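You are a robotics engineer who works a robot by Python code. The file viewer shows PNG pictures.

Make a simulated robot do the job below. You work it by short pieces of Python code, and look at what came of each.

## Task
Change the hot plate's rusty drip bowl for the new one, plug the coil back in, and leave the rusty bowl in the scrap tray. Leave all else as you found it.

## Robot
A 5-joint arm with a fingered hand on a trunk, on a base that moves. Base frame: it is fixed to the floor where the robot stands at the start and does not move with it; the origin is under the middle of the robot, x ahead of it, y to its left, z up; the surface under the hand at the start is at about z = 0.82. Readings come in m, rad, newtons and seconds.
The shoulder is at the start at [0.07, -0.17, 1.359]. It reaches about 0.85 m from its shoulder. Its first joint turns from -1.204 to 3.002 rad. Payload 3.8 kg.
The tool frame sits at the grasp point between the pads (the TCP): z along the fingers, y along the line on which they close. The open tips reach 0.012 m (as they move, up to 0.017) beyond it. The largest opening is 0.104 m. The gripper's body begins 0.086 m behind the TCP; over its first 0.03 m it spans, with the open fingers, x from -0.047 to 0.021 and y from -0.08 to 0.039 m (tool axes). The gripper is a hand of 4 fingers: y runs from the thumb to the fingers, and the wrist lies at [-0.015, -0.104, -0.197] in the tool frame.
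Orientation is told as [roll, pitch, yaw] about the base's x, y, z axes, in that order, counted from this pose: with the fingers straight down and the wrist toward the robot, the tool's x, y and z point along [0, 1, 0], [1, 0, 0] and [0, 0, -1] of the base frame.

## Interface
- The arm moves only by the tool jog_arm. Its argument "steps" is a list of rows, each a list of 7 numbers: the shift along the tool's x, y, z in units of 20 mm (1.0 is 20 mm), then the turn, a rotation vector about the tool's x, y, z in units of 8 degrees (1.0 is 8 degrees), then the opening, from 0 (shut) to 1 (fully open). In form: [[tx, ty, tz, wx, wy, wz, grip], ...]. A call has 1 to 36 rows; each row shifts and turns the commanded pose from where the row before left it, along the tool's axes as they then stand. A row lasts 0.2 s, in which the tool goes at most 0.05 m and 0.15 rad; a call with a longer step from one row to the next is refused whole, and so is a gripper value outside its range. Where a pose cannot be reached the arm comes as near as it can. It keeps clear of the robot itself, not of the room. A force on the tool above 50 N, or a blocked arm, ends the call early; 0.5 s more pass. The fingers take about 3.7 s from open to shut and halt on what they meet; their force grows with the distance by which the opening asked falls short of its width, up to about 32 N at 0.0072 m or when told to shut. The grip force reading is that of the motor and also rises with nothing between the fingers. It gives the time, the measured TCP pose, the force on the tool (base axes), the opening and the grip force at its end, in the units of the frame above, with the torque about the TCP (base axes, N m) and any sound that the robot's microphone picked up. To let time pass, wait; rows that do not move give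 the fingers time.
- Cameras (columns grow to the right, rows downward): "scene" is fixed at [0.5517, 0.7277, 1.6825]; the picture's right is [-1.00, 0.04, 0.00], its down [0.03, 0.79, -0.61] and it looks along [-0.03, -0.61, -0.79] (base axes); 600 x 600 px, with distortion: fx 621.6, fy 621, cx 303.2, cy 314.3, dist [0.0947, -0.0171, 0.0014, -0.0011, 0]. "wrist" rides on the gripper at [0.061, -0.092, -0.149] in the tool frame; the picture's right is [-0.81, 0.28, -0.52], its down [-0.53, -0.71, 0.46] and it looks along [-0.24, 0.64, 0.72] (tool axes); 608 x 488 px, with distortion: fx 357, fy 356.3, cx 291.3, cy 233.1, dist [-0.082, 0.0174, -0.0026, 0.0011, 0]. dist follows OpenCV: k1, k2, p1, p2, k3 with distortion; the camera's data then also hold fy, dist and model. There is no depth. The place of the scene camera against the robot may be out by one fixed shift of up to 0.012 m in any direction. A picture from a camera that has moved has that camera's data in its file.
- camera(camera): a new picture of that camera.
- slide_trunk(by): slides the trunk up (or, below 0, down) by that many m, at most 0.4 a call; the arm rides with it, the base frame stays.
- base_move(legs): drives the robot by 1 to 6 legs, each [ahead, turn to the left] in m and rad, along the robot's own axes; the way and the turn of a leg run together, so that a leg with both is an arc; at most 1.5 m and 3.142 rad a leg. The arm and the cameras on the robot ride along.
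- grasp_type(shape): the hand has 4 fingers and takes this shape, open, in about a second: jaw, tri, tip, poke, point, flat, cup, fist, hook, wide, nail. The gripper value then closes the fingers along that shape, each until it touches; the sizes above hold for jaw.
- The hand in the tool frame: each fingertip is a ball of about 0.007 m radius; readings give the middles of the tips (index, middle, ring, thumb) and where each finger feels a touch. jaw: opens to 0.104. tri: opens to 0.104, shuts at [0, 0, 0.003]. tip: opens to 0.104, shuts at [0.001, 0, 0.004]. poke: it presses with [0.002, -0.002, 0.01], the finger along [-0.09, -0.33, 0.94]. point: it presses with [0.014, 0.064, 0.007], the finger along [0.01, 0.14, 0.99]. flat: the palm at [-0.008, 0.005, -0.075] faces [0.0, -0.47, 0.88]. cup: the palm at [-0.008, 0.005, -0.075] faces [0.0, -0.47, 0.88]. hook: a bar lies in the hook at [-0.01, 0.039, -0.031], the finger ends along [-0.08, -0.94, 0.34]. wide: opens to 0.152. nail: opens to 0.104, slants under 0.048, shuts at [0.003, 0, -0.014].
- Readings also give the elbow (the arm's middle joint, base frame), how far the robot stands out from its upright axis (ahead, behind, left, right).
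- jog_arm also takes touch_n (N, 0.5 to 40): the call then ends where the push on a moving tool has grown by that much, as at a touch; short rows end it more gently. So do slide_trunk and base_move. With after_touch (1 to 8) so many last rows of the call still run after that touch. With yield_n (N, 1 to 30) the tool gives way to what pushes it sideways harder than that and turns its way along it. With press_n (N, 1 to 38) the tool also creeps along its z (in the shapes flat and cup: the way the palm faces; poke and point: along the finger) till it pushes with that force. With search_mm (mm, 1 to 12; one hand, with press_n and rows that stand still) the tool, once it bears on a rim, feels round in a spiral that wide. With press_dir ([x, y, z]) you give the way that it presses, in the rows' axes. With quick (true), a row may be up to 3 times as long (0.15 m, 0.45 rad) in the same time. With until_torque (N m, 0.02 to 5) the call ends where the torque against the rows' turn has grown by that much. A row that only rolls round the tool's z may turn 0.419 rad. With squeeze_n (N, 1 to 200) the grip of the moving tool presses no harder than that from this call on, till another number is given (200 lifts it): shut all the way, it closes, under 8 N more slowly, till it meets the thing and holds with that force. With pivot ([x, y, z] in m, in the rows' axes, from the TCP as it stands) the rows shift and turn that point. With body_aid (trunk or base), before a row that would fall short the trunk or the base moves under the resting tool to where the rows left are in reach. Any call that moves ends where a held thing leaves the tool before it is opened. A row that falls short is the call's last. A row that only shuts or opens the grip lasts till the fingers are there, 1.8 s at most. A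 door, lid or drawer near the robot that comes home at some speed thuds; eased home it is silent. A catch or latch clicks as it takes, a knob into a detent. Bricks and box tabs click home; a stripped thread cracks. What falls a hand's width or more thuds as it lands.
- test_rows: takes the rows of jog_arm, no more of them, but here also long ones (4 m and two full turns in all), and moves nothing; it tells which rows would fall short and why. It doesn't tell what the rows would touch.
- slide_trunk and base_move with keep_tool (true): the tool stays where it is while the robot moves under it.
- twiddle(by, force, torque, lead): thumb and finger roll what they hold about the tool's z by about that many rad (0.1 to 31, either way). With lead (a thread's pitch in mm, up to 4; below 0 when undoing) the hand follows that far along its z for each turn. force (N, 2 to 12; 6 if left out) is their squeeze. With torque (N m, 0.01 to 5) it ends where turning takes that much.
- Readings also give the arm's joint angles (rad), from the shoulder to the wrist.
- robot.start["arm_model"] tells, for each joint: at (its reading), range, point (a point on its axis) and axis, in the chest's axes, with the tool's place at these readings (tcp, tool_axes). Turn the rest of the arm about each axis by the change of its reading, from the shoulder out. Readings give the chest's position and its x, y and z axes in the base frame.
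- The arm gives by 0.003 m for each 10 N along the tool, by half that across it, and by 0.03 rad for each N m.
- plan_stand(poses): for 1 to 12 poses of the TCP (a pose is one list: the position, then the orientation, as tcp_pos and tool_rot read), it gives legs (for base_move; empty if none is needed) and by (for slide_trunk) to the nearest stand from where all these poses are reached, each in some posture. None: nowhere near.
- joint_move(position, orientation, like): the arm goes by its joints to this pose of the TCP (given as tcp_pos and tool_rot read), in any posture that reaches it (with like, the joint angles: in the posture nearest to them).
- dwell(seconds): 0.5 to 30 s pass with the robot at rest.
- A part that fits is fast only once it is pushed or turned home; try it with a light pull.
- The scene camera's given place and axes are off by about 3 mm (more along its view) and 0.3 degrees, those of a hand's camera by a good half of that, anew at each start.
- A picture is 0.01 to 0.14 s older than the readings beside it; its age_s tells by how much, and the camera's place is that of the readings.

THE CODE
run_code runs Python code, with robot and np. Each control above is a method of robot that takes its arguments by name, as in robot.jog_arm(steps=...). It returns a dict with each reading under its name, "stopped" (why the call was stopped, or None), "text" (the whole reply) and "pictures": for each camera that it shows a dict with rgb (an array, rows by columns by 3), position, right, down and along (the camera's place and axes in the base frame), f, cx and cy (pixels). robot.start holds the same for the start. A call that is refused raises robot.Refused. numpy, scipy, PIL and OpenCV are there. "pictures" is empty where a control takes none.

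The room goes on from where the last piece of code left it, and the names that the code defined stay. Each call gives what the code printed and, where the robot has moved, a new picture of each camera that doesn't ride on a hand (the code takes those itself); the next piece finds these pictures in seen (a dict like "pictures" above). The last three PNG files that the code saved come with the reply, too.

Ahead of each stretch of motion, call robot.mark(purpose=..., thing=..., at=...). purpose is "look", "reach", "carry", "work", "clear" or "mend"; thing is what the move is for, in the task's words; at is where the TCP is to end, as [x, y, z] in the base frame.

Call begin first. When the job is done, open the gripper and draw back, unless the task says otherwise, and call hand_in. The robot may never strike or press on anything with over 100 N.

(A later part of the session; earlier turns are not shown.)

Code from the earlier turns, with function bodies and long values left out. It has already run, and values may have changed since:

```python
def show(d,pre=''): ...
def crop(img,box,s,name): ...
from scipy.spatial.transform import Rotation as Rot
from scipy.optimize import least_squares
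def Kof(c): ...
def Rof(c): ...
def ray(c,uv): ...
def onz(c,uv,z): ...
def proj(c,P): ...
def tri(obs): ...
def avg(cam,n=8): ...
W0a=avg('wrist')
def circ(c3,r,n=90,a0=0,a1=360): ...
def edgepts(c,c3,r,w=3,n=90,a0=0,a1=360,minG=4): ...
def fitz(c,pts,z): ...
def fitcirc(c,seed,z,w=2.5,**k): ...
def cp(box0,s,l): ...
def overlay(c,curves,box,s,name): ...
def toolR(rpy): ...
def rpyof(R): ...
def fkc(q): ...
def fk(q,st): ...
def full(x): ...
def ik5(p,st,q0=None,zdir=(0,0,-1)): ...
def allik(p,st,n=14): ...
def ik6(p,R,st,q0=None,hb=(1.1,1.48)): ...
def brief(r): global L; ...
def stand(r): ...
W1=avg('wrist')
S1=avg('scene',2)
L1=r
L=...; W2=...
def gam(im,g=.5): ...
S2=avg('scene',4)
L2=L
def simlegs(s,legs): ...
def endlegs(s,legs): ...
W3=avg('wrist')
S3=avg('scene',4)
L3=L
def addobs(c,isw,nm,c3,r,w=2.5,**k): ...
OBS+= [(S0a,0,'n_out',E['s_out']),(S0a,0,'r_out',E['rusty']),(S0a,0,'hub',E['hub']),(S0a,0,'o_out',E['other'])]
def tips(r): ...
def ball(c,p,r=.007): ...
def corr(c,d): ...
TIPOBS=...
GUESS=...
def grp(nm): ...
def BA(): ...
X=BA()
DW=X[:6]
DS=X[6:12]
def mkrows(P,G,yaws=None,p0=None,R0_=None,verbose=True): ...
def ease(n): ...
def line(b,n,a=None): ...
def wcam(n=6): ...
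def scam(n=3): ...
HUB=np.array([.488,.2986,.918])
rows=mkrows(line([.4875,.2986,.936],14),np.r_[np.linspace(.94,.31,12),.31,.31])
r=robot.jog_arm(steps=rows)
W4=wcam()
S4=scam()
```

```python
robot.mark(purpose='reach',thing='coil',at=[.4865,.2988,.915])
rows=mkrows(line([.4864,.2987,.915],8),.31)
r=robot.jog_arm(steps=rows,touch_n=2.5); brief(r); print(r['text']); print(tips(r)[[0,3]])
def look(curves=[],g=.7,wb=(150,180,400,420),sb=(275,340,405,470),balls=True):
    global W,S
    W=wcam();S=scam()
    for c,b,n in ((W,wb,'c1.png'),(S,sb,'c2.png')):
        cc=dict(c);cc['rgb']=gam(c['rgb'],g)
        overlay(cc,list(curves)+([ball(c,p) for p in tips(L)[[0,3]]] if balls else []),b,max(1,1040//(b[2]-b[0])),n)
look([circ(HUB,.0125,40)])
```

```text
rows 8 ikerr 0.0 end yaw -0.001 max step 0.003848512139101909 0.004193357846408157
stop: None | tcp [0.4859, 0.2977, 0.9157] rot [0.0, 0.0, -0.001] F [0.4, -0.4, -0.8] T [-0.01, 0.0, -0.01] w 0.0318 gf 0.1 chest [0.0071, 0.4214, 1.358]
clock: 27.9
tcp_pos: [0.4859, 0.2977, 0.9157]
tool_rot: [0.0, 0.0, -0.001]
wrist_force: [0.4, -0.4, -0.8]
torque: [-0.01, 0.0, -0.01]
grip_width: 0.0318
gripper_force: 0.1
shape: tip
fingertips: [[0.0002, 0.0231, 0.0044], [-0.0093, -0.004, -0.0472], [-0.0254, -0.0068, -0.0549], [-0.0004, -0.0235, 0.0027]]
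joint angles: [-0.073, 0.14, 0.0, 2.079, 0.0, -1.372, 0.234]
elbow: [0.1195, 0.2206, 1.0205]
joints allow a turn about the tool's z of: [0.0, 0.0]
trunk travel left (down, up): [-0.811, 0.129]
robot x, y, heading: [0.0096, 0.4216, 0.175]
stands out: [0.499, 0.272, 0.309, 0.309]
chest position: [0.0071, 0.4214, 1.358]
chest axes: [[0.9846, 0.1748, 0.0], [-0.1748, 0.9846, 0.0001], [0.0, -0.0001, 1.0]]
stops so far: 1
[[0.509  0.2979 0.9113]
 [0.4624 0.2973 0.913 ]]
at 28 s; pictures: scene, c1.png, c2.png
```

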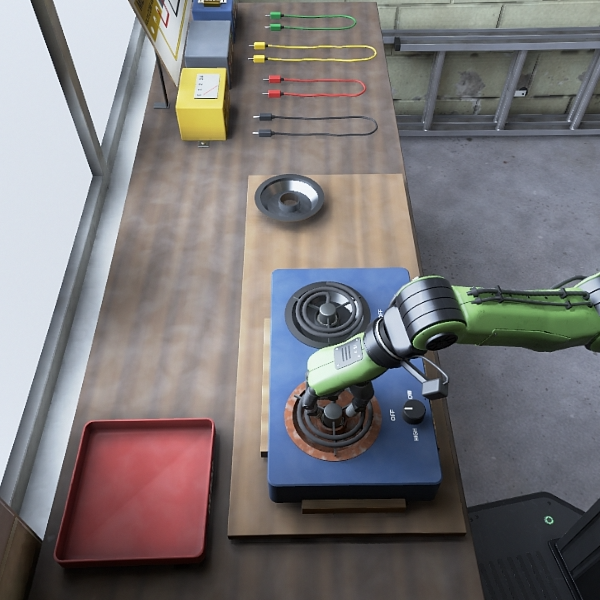

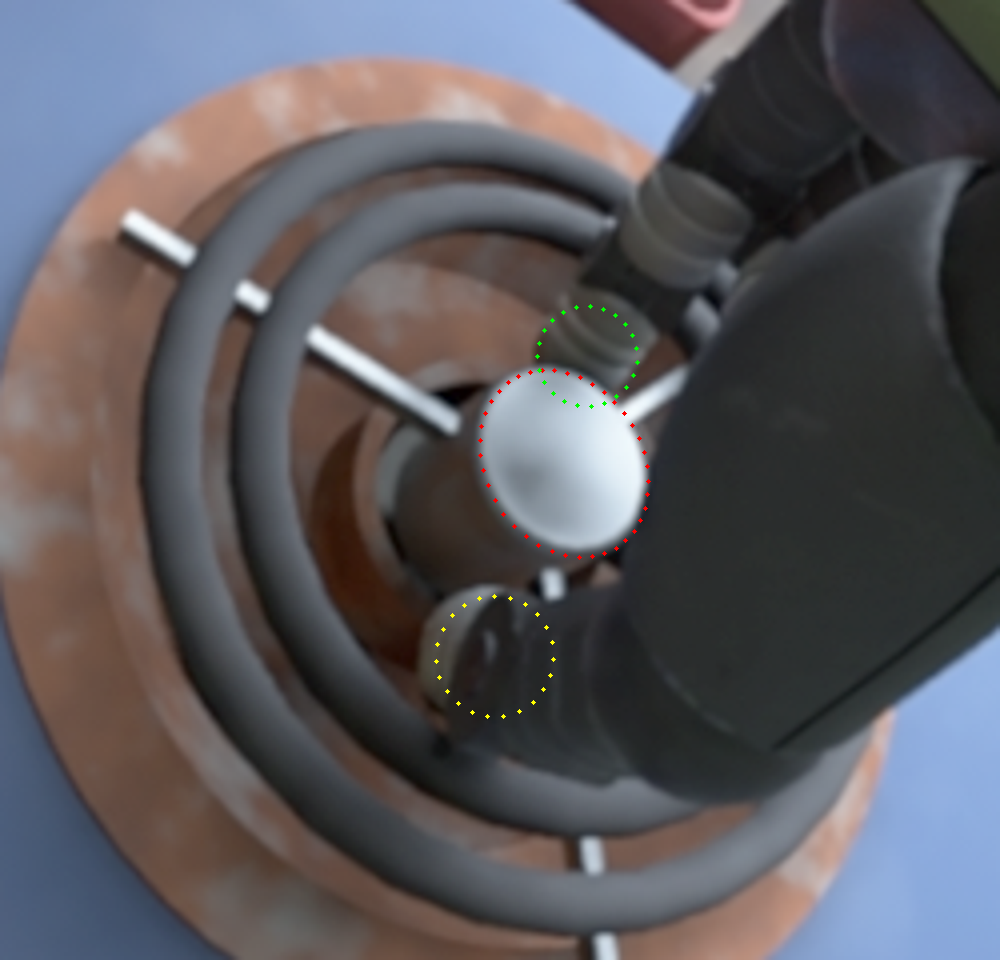

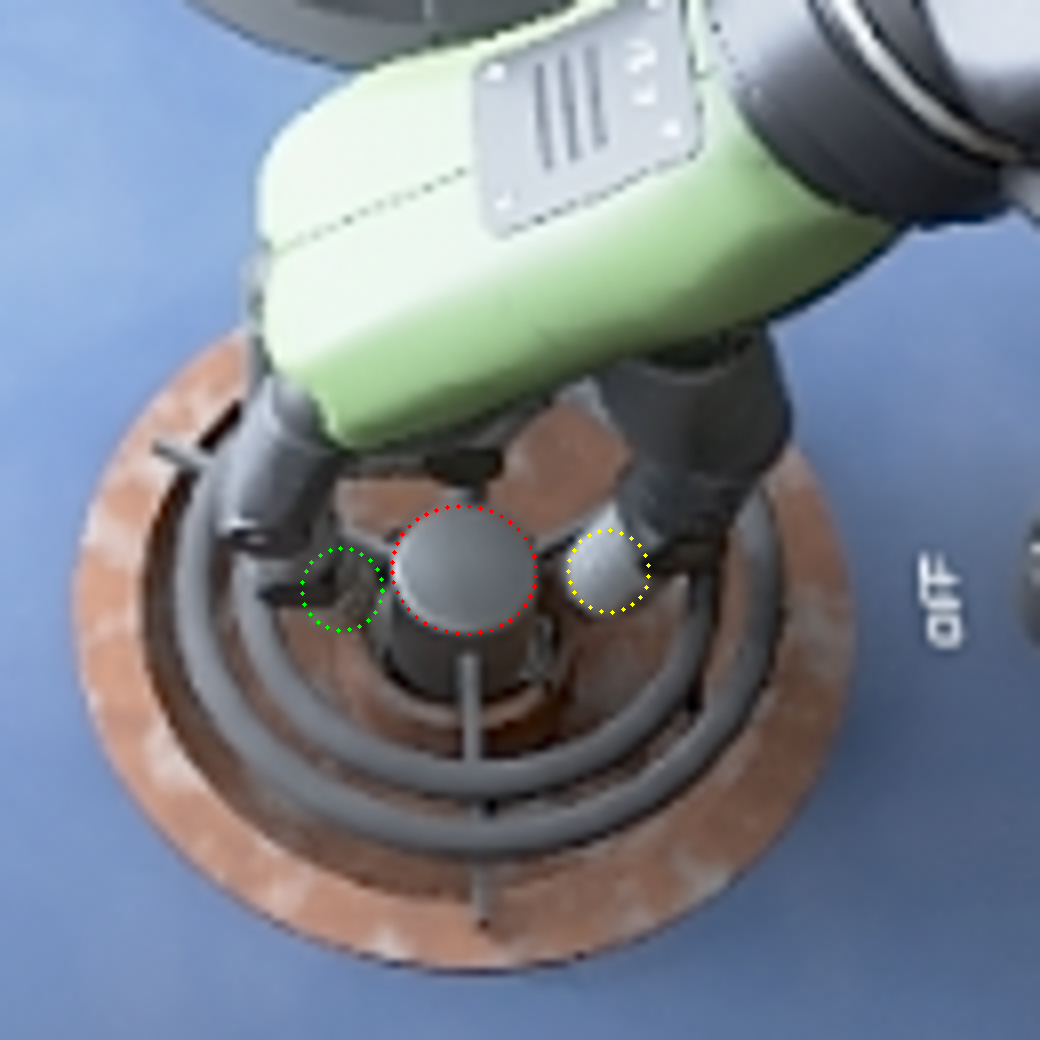

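```python
W5,S5,L5=W,S,L
robot.mark(purpose='reach',thing='coil',at=[.4878,.2987,.9148])
tg=[.4878,.2987,.9148]
rows=mkrows([tg]*4,[.28,0,0,0])
r=robot.jog_arm(steps=rows); brief(r); print(r['text']); print(tips(r)[[0,3]])
look([circ(HUB,.0125,40)])
```

```text
rows 4 ikerr 0.0 end yaw -0.001 max step 0.0023280893453645787 0.00021371771684150818
stop: None | tcp [0.4874, 0.299, 0.9131] rot [0.002, 0.0, -0.001] F [-2.9, 0.9, -0.1] T [0.01, -0.02, 0.01] w 0.0199 gf 32.0 chest [0.0068, 0.4215, 1.358]
clock: 29.5
tcp_pos: [0.4874, 0.299, 0.9131]
tool_rot: [0.002, 0.0, -0.001]
wrist_force: [-2.9, 0.9, -0.1]
mean force: [-1.74, 0.69, -0.08]
torque: [0.01, -0.02, 0.01]
grip_width: 0.0199
gripper_force: 32.0
shape: tip
fingertips: [[0.0009, 0.017, 0.0034], [-0.0093, -0.0032, -0.056], [-0.0247, -0.007, -0.0631], [-0.0002, -0.0157, 0.0023]]
touch: [[0.0001, 0.0138, 0.0024], -, -, [0.0002, -0.012, 0.0017]]
joint angles: [-0.07, 0.138, 0.0, 2.07, 0.0, -1.367, 0.232]
elbow: [0.121, 0.2226, 1.0201]
joints allow a turn about the tool's z of: [0.0, 0.0]
trunk travel left (down, up): [-0.811, 0.129]
robot x, y, heading: [0.0095, 0.4216, 0.175]
stands out: [0.497, 0.272, 0.309, 0.309]
chest position: [0.0068, 0.4215, 1.358]
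chest axes: [[0.9846, 0.1749, 0.0002], [-0.1749, 0.9846, 0.0], [-0.0002, 0.0, 1.0]]
stops so far: 1
[[0.5044 0.2999 0.9097]
 [0.4717 0.2988 0.9108]]
at 30 s; pictures: scene, c1.png, c2.png
```

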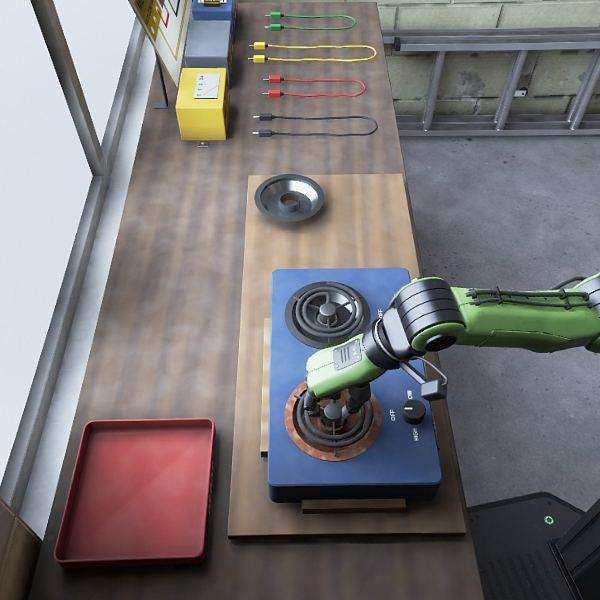

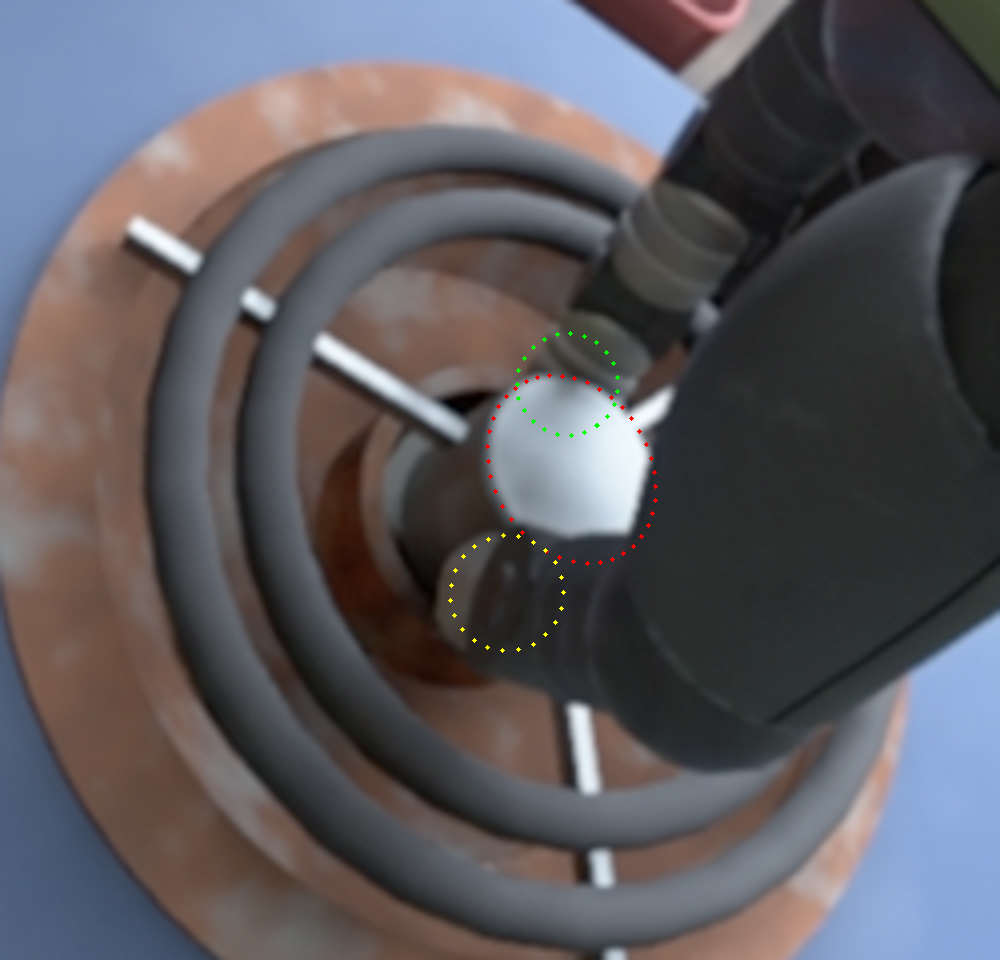

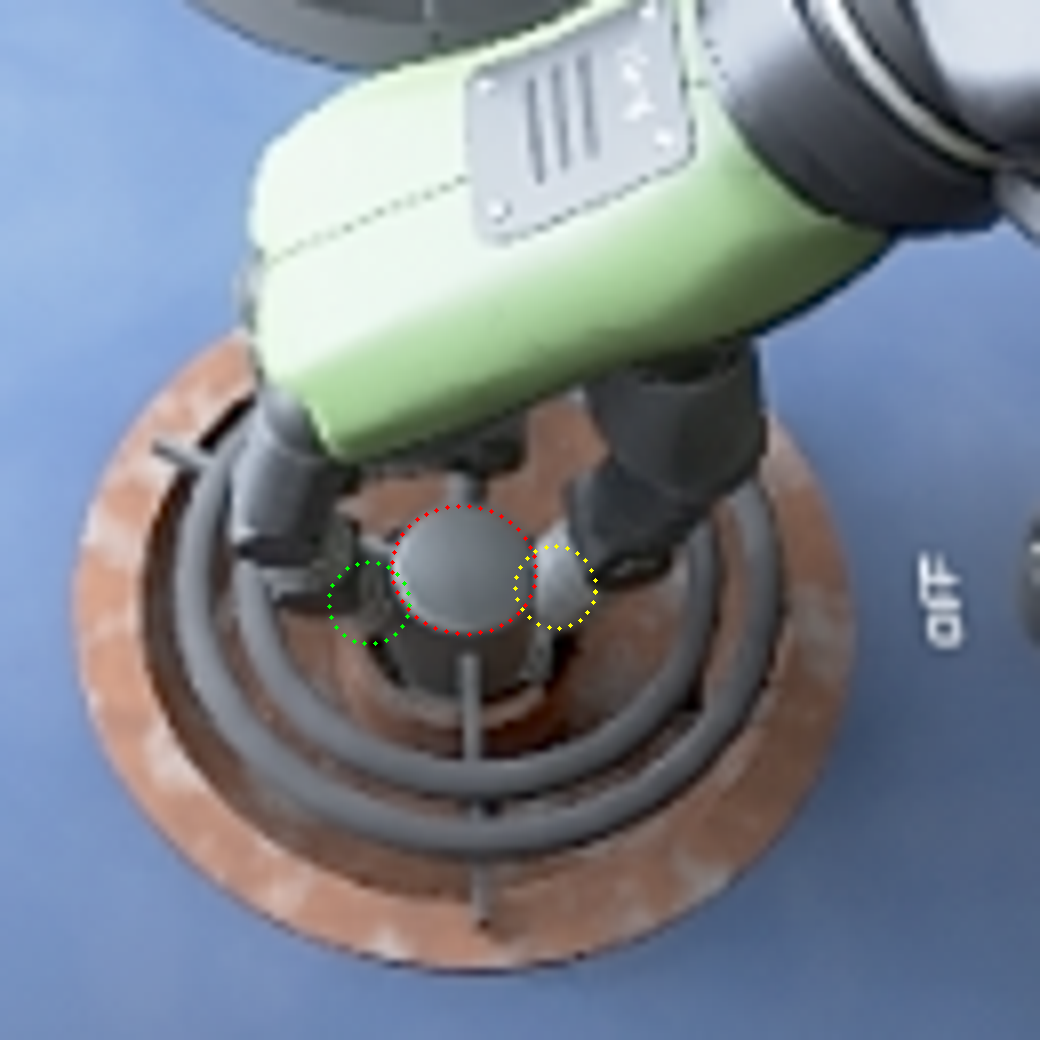

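```python
W6,S6,L6=W,S,L
robot.mark(purpose='work',thing='coil (unplug it)',at=[.4874,.299,.975])
def up(d,n,g,dyaw=0,**k):
    return robot.jog_arm(steps=[[0,0,-d/n/.02,0,0,-dyaw/n/np.radians(8),g]]*n,**k)
def extra(r): print([l for l in r['text'].split('\n') if not l.startswith(('clock','tcp_pos','tool_rot','wrist_force','torque','grip','shape','fingertips','joint','elbow','trunk','robot x','stands','chest'))])
for i in range(3):
    r=up(.0018,2,0); brief(r); extra(r)
    if r['stopped']: break
if not r['stopped'] and r['wrist_force'][2]>-25:
    r=up(.056,12,0,dyaw=-.026,touch_n=20); brief(r); extra(r)
look(wb=(150,190,400,450),balls=False)
```

```text
stop: None | tcp [0.4874, 0.2991, 0.9134] rot [0.002, 0.002, 0.001] F [-2.0, 0.7, -5.3] T [0.03, -0.04, 0.03] w 0.0197 gf 33.0 chest [0.0071, 0.4214, 1.3579]
['touch: [[0.0005, 0.014, 0.0024], -, -, [-0.0003, -0.0118, 0.0023]]', 'stops so far: 1']
stop: None | tcp [0.4875, 0.299, 0.9136] rot [0.002, 0.002, -0.001] F [-2.3, 1.5, -7.6] T [-0.03, -0.05, 0.02] w 0.0197 gf 32.0 chest [0.0072, 0.4216, 1.357]
['touch: [[-0.0005, 0.0145, 0.0031], -, -, [-0.0004, -0.0125, 0.0022]]', 'stops so far: 1']
stop: None | tcp [0.4889, 0.2979, 0.9189] rot [0.0, 0.0, -0.001] F [-1.4, -0.8, -1.8] T [0.0, 0.03, 0.02] w 0.0197 gf 32.3 chest [0.007, 0.4214, 1.357]
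['touch: [[0.0, 0.0137, 0.003], -, -, [0.0002, -0.012, 0.0032]]', 'heard: pop', 'stops so far: 1']
stop: None | tcp [0.4895, 0.2994, 0.9773] rot [-0.002, -0.003, -0.023] F [-0.7, 0.1, -1.5] T [0.03, -0.02, 0.01] w 0.0197 gf 31.6 chest [0.0071, 0.4215, 1.357]
['touch: [[-0.0009, 0.0138, 0.0035], -, -, [0.0002, -0.0126, 0.0019]]', 'stops so far: 1']
at 34 s; pictures: scene, c1.png, c2.png
```

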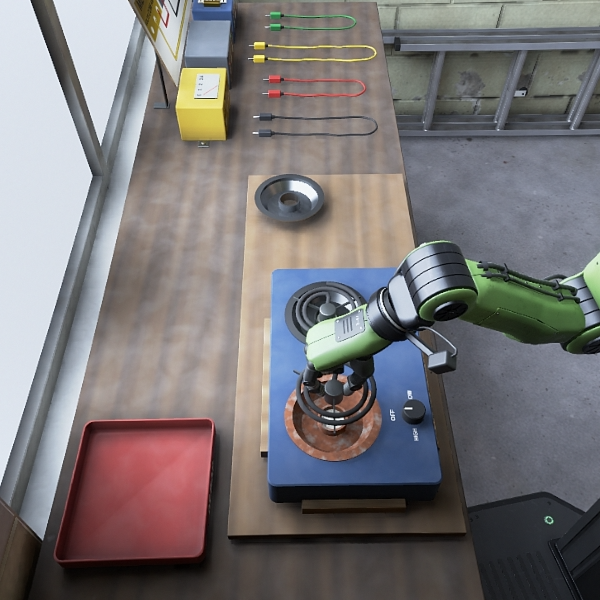

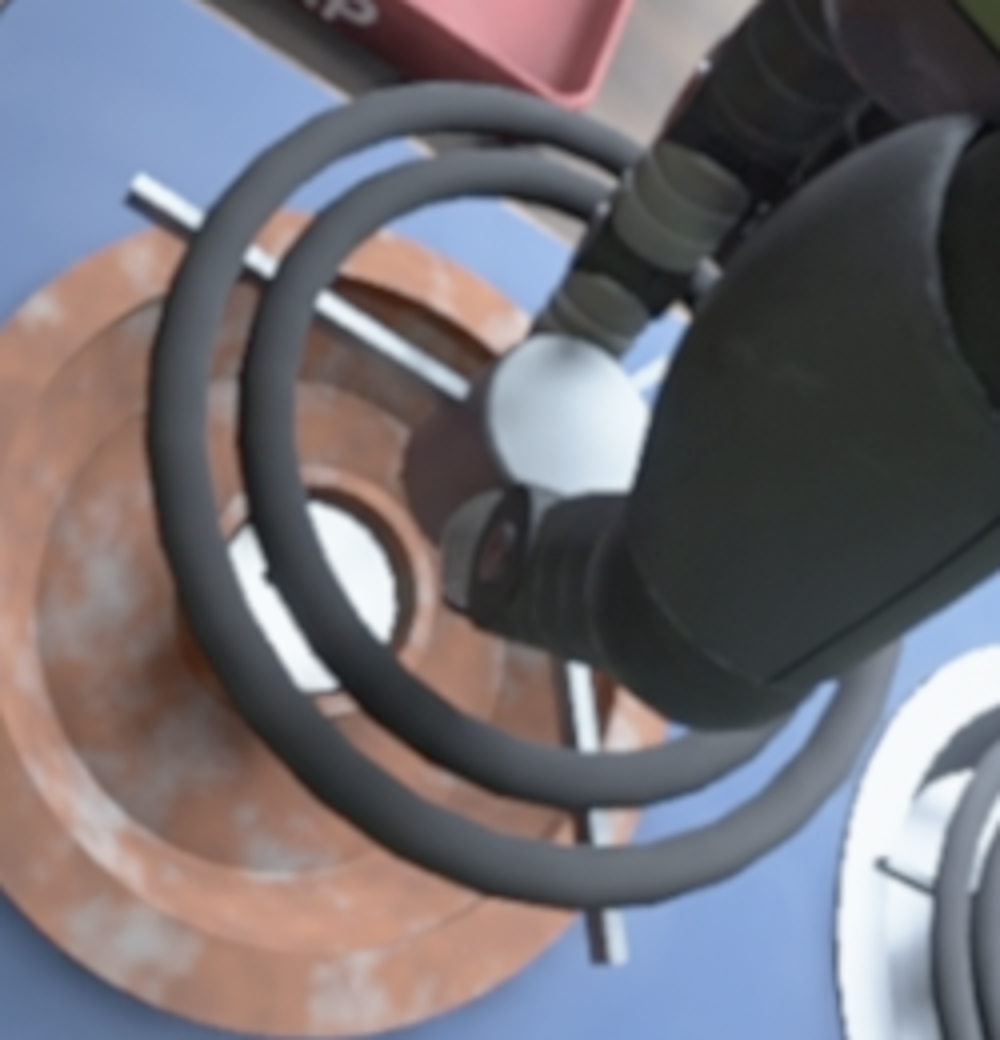

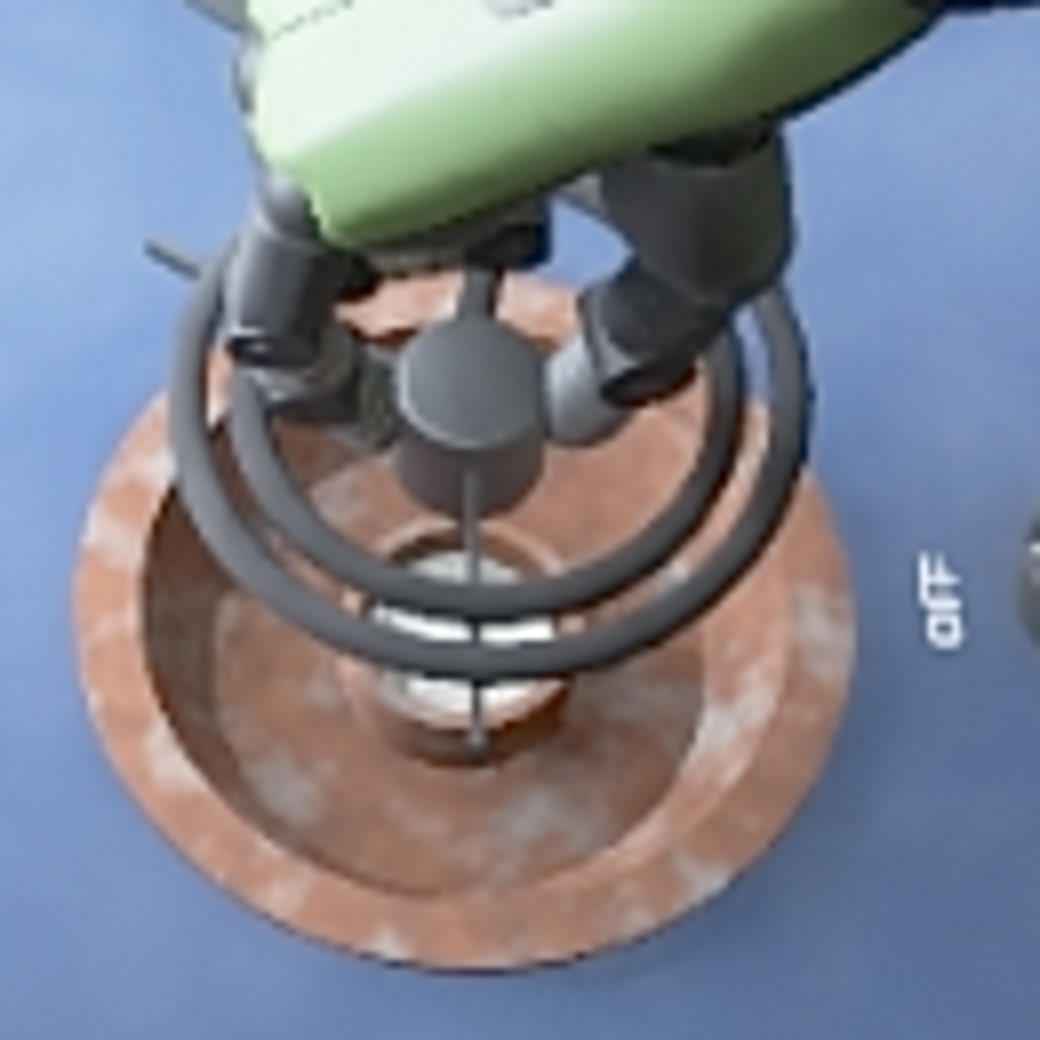

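```python
W7,S7,L7=W,S,L
robot.mark(purpose='carry',thing='coil (set it aside on the bench)',at=[.715,.14,.84])
P=line([.715,.14,.9773],14); P[:,2]-=0.02*np.clip((P[:,0]-.62)/.095,0,1)**2
rows=mkrows(P,0); print(robot.test_rows(steps=rows)['text'])
r=robot.jog_arm(steps=rows); brief(r); extra(r)
u=proj(S,[L['tcp_pos']])[0].astype(int)
look(wb=(150,190,400,450),sb=(u[0]-65,u[1]-65,u[0]+65,u[1]+65),balls=False)
crop(S['rgb'],(275,365,395,470),9,'c3.png')
```

```text
rows 14 ikerr 0.0 end yaw -0.485 max step 0.02938631074976117 0.06017252952297984
every row is in reach
fingertips at the last pose, as now bent (base frame): [[0.728, 0.132, 0.953], [0.707, 0.134, 1.015], [0.698, 0.119, 1.022], [0.699, 0.147, 0.954]]
stop: None | tcp [0.7135, 0.1396, 0.9561] rot [0.0, 0.001, -0.487] F [0.9, 0.2, -0.8] T [0.0, -0.01, -0.02] w 0.0197 gf 32.0 chest [0.0072, 0.4213, 1.357]
['touch: [[-0.0007, 0.0137, 0.0033], -, -, [0.0, -0.012, 0.0021]]', 'stops so far: 1']
at 38 s; pictures: scene, c1.png, c2.png, c3.png
```

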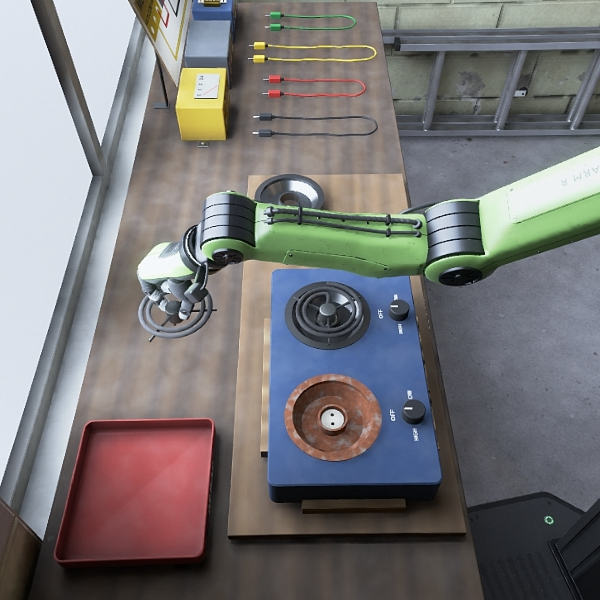

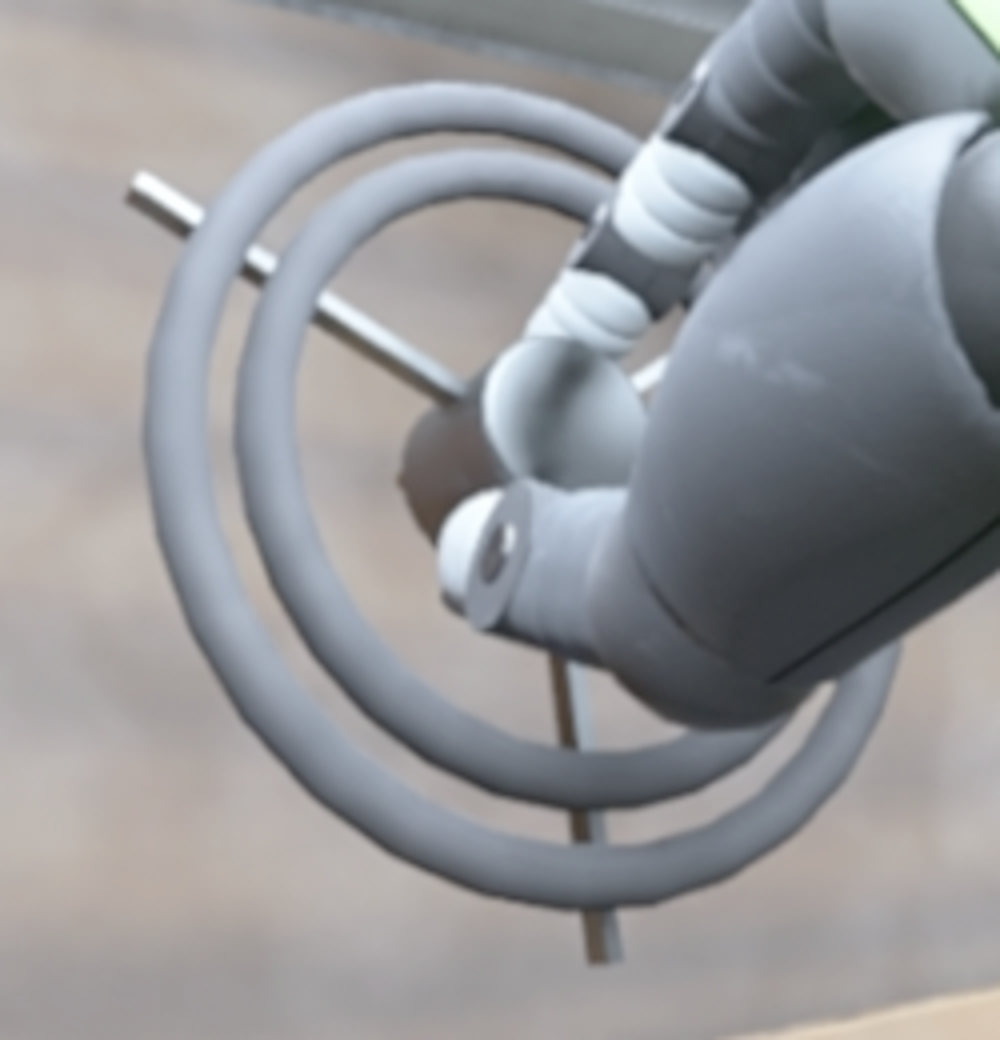

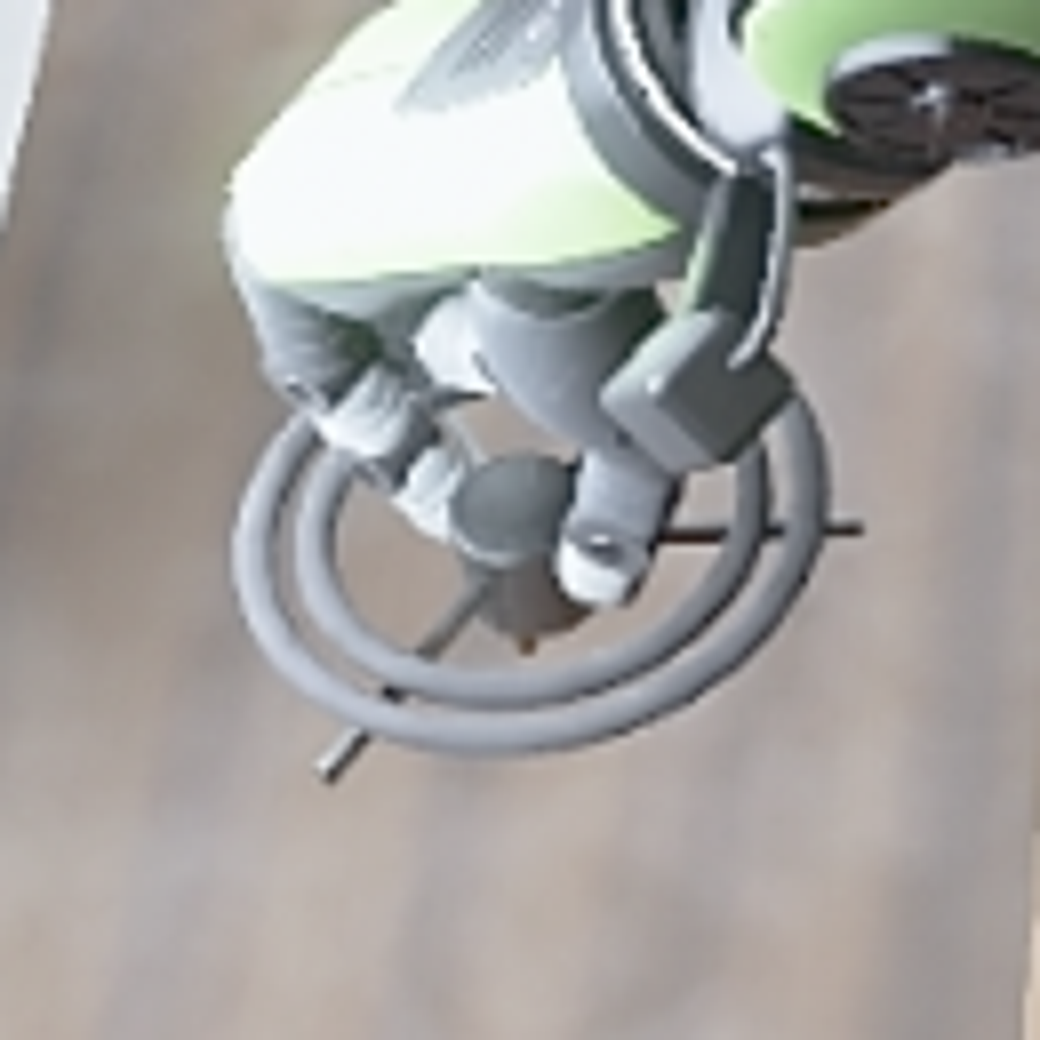

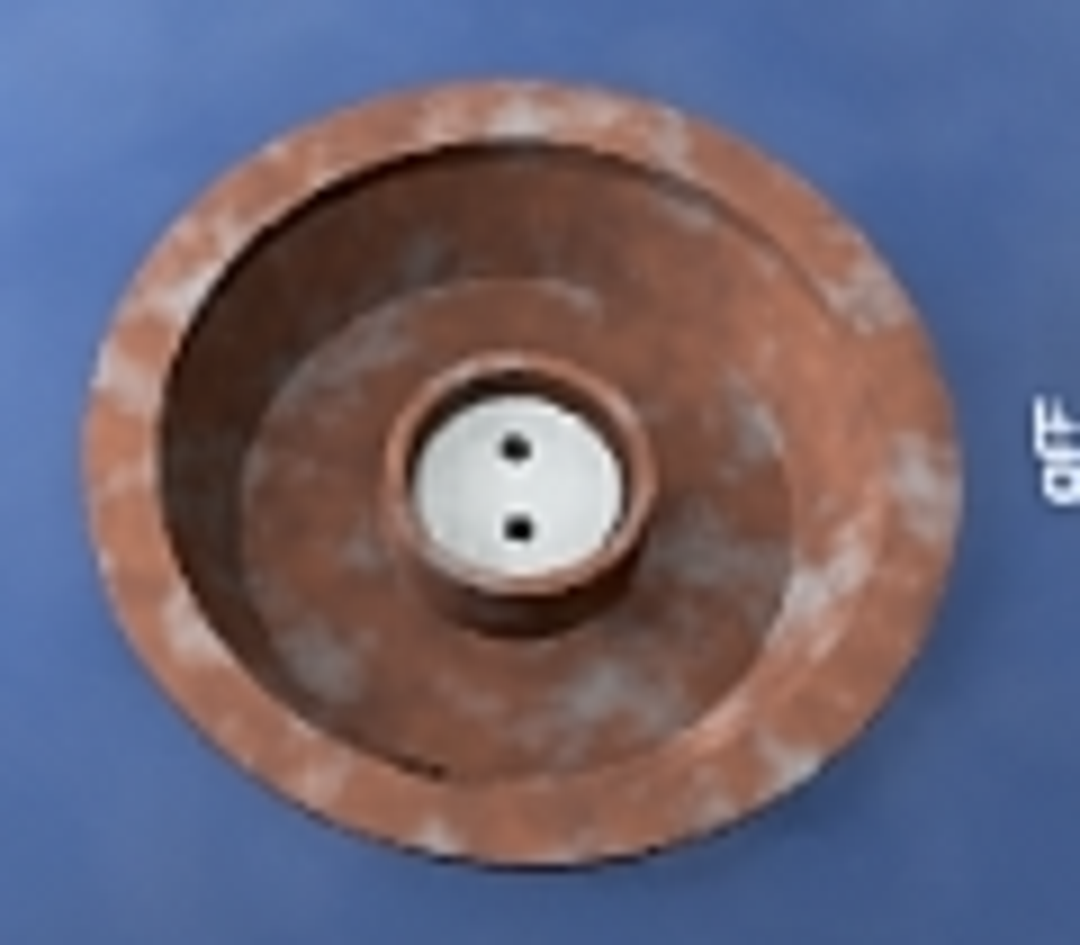

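```python
W8,S8,L8=W,S,L
for z in (.893,.895,.897):
    h=onz(S8,cp((275,365),9,[(515,447.5),(518,529)]),z); print(z,h.mean(0),np.linalg.norm(h[1]-h[0]),np.degrees(np.arctan2(*(h[1]-h[0])[[1,0]])))
W2c=corr(W2,DW);W3c=corr(W3,DW);W1c=corr(W1,DW);W0c=corr(W0a,DW)
print('bench corner',tri([(W2c,(138,177))]*1+[(W2c,(138,177.01))]) if 0 else '')
print('board corner',tri([(S8,(247.9,174.8)),(W0c,(209.5,253)),(W1c,(303,242.5))]))
print('board corner2',tri([(S8,(228,535.5)),(W3c,(135.5,166.5))]))
print('bracket',tri([(S8,(202.5,144)),(W0c,(314,251))]))
print('tray corners',[tri([(S8,a),(W3c,b)]) for a,b in [((213,420),(281,228)),((86,422),(318,138)),((54,560),(204,58)),((203,560),(131,126))]])
box=(u[0]-65,u[1]-65)
print('pin',tri([(S8,cp(box,8,[(528,652)])[0]),(W8,cp((150,190),4,[(400,483)])[0])]))
print('hubtop',tri([(S8,cp(box,8,[(520,508)])[0]),(W8,cp((150,190),4,[(569,430)])[0])]))
print('spokes',tri([(S8,cp(box,8,[(324,772)])[0]),(W8,cp((150,190),4,[(139,180)])[0])]),tri([(S8,cp(box,8,[(863,522)])[0]),(W8,cp((150,190),4,[(616,965)])[0])]))
c=np.array(L['tcp_pos'])+[.0004,-.0004,.005]
overlay(S8,[circ(c,.0125,40),circ(c-[0,0,.023],.0125,40)],(box[0]+35,box[1]+35,box[0]+95,box[1]+95),16,'c1.png')
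overlay(W8,[circ(c,.0125,40),circ(c-[0,0,.023],.0125,40)],(230,260,330,350),10,'c2.png')
crop(gam(S8['rgb']),(40,400,300,600),4,'c3.png')
```

```text
0.893 [0.4879 0.2976 0.893 ] 0.014329730544964373 87.68614100982609
0.895 [0.4881 0.2987 0.895 ] 0.014293494860172413 87.68614100982607
0.897 [0.4882 0.2998 0.897 ] 0.014257259175380343 87.68614100982603
bench corner 
board corner (array([ 0.6161, -0.3035,  0.8396]), [array([0.3, 0.2]), array([0.6, 0.1]), array([-0.1, -0.4])])
board corner2 (array([0.6354, 0.4342, 0.8374]), [array([-0.1, -0. ]), array([-0.1,  0. ])])
bracket (array([ 0.7178, -0.4302,  0.8226]), [array([0.3, 0.5]), array([ 0.7, -0.4])])
tray corners [(array([0.663 , 0.2654, 0.8432]), [array([0.1, 0.5]), array([0.6, 0. ])]), (array([0.8489, 0.261 , 0.8487]), [array([-0. ,  0.2]), array([0.1, 0. ])]), (array([0.8533, 0.4559, 0.8467]), [array([0.4, 1.1]), array([ 1., -0.])]), (array([0.6674, 0.4639, 0.8478]), [array([-1.6, -2.2]), array([-3.5,  0.4])])]
pin (array([0.7158, 0.1484, 0.9295]), [array([0.4, 0.2]), array([ 0.5, -1.2])])
hubtop (array([0.7124, 0.1415, 0.9639]), [array([0.3, 0.5]), array([ 1.2, -1.2])])
spokes (array([0.7444, 0.1924, 0.9543]), [array([0.2, 0.3]), array([ 0.6, -0.8])]) (array([0.6513, 0.1404, 0.9554]), [array([-0.1,  0.2]), array([0.6, 0.3])])
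at 38 s; pictures: c1.png, c2.png, c3.png
```

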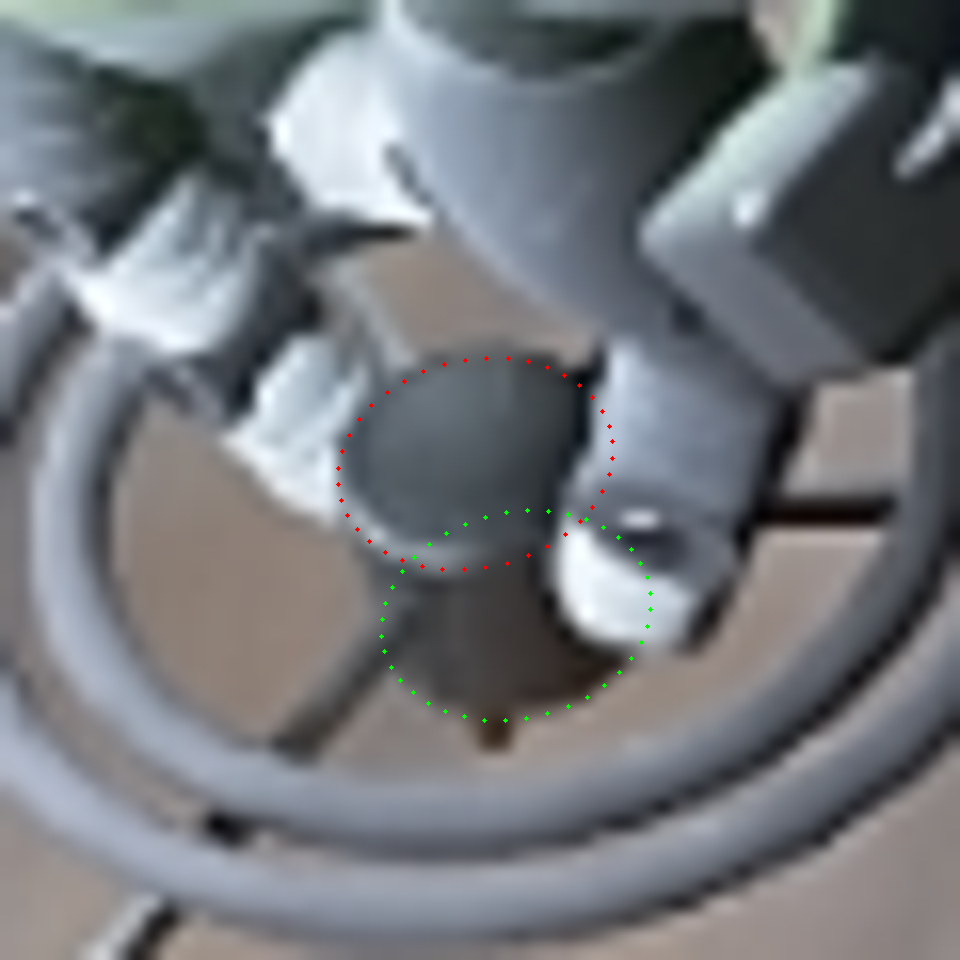

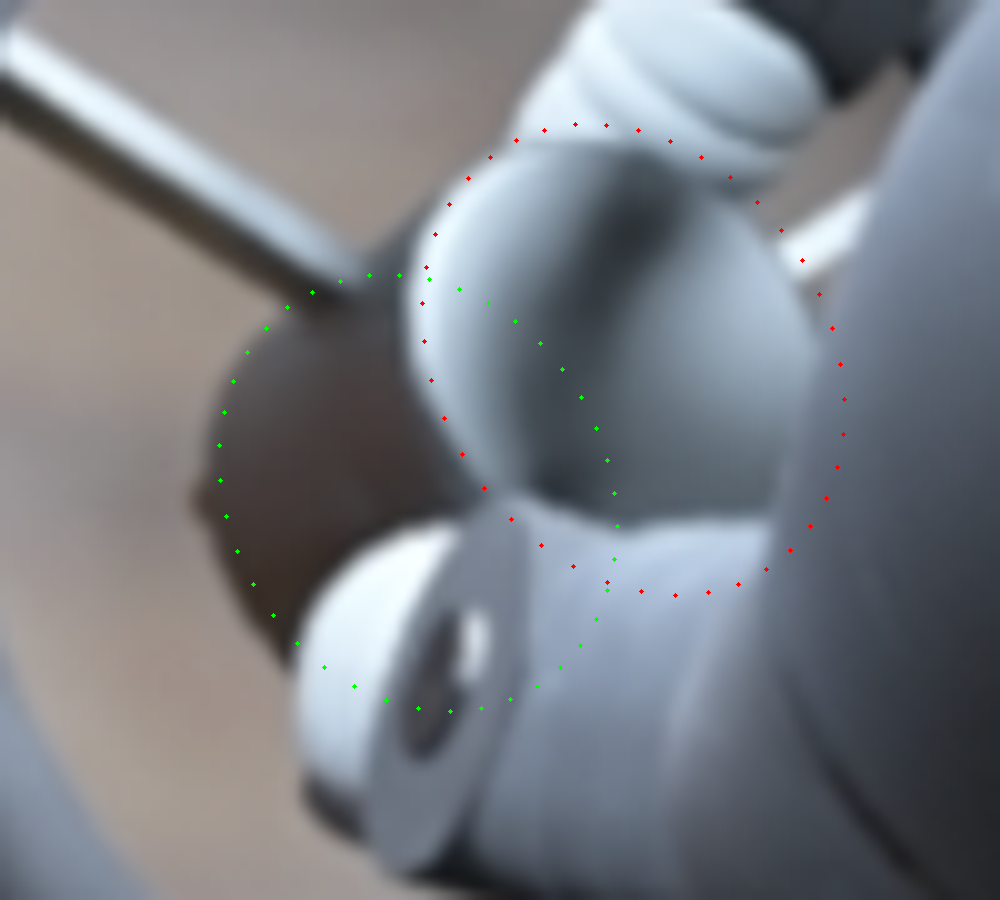

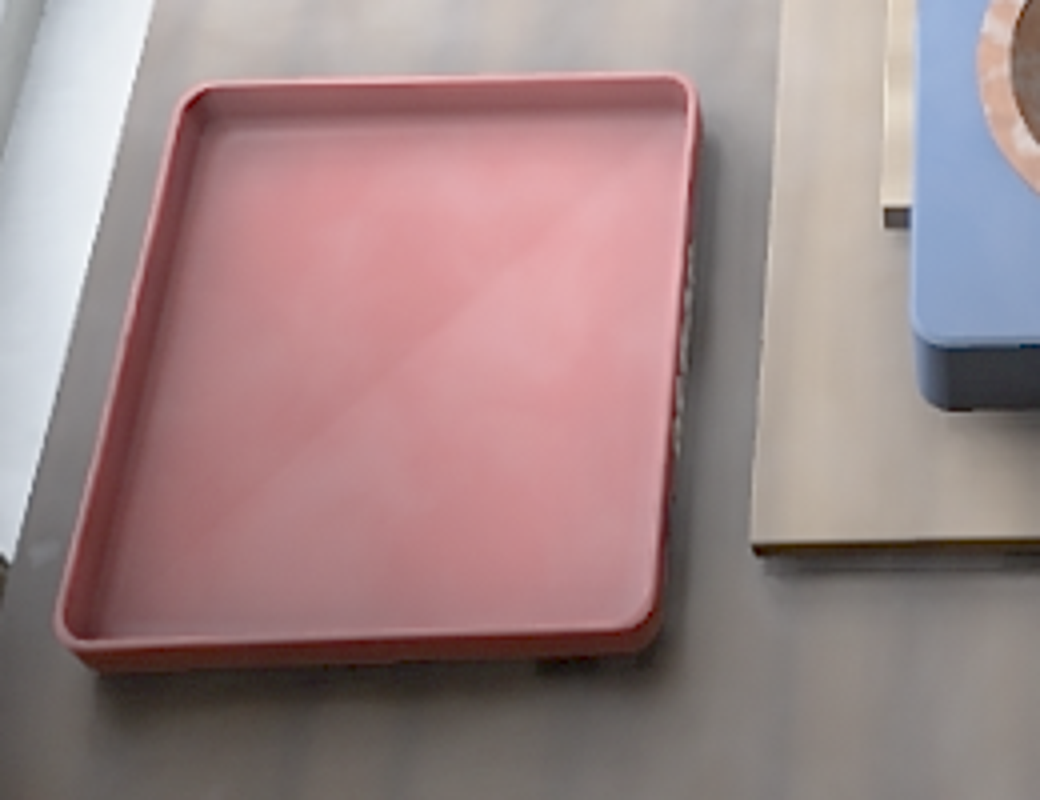

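```python
robot.mark(purpose='carry',thing='coil (set it aside on the bench)',at=[.7135,.14,.84])
r=robot.slide_trunk(by=-.098); brief(r); extra(r)
if not r['stopped']:
    r=robot.jog_arm(steps=[[0,0,.0015/.02,0,0,0,0]]*18,touch_n=2.5); brief(r); extra(r)
u=proj(S,[L['tcp_pos']])[0].astype(int)
look(wb=(150,190,400,450),sb=(u[0]-50,u[1]-50,u[0]+50,u[1]+50),balls=False)
```

```text
stop: None | tcp [0.7138, 0.1396, 0.8581] rot [0.0, -0.001, -0.487] F [-0.3, 0.3, -1.2] T [0.0, 0.0, 0.0] w 0.0197 gf 31.6 chest [0.0074, 0.4222, 1.2602]
['touch: [[-0.0004, 0.0138, 0.0034], -, -, [0.0004, -0.0122, 0.0016]]', 'stops so far: 1']
stop: stopped in row 7: the force on the tool changed by as much as was asked; the commanded pose now lies on the row's line, as far along as the tool got | tcp [0.713, 0.1391, 0.8518] rot [0.001, -0.001, -0.487] F [0.5, -0.1, 0.7] T [0.0, 0.01, -0.01] w 0.0197 gf 32.2 chest [0.0074, 0.4222, 1.2602]
['touch: [[0.0002, 0.0138, 0.0028], -, -, [0.0007, -0.0119, 0.0021]]', 'stops so far: 1', "stopped in row 7: the force on the tool changed by as much as was asked; the commanded pose now lies on the row's line, as far along as the tool got"]
at 41 s; pictures: scene, c1.png, c2.png
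```

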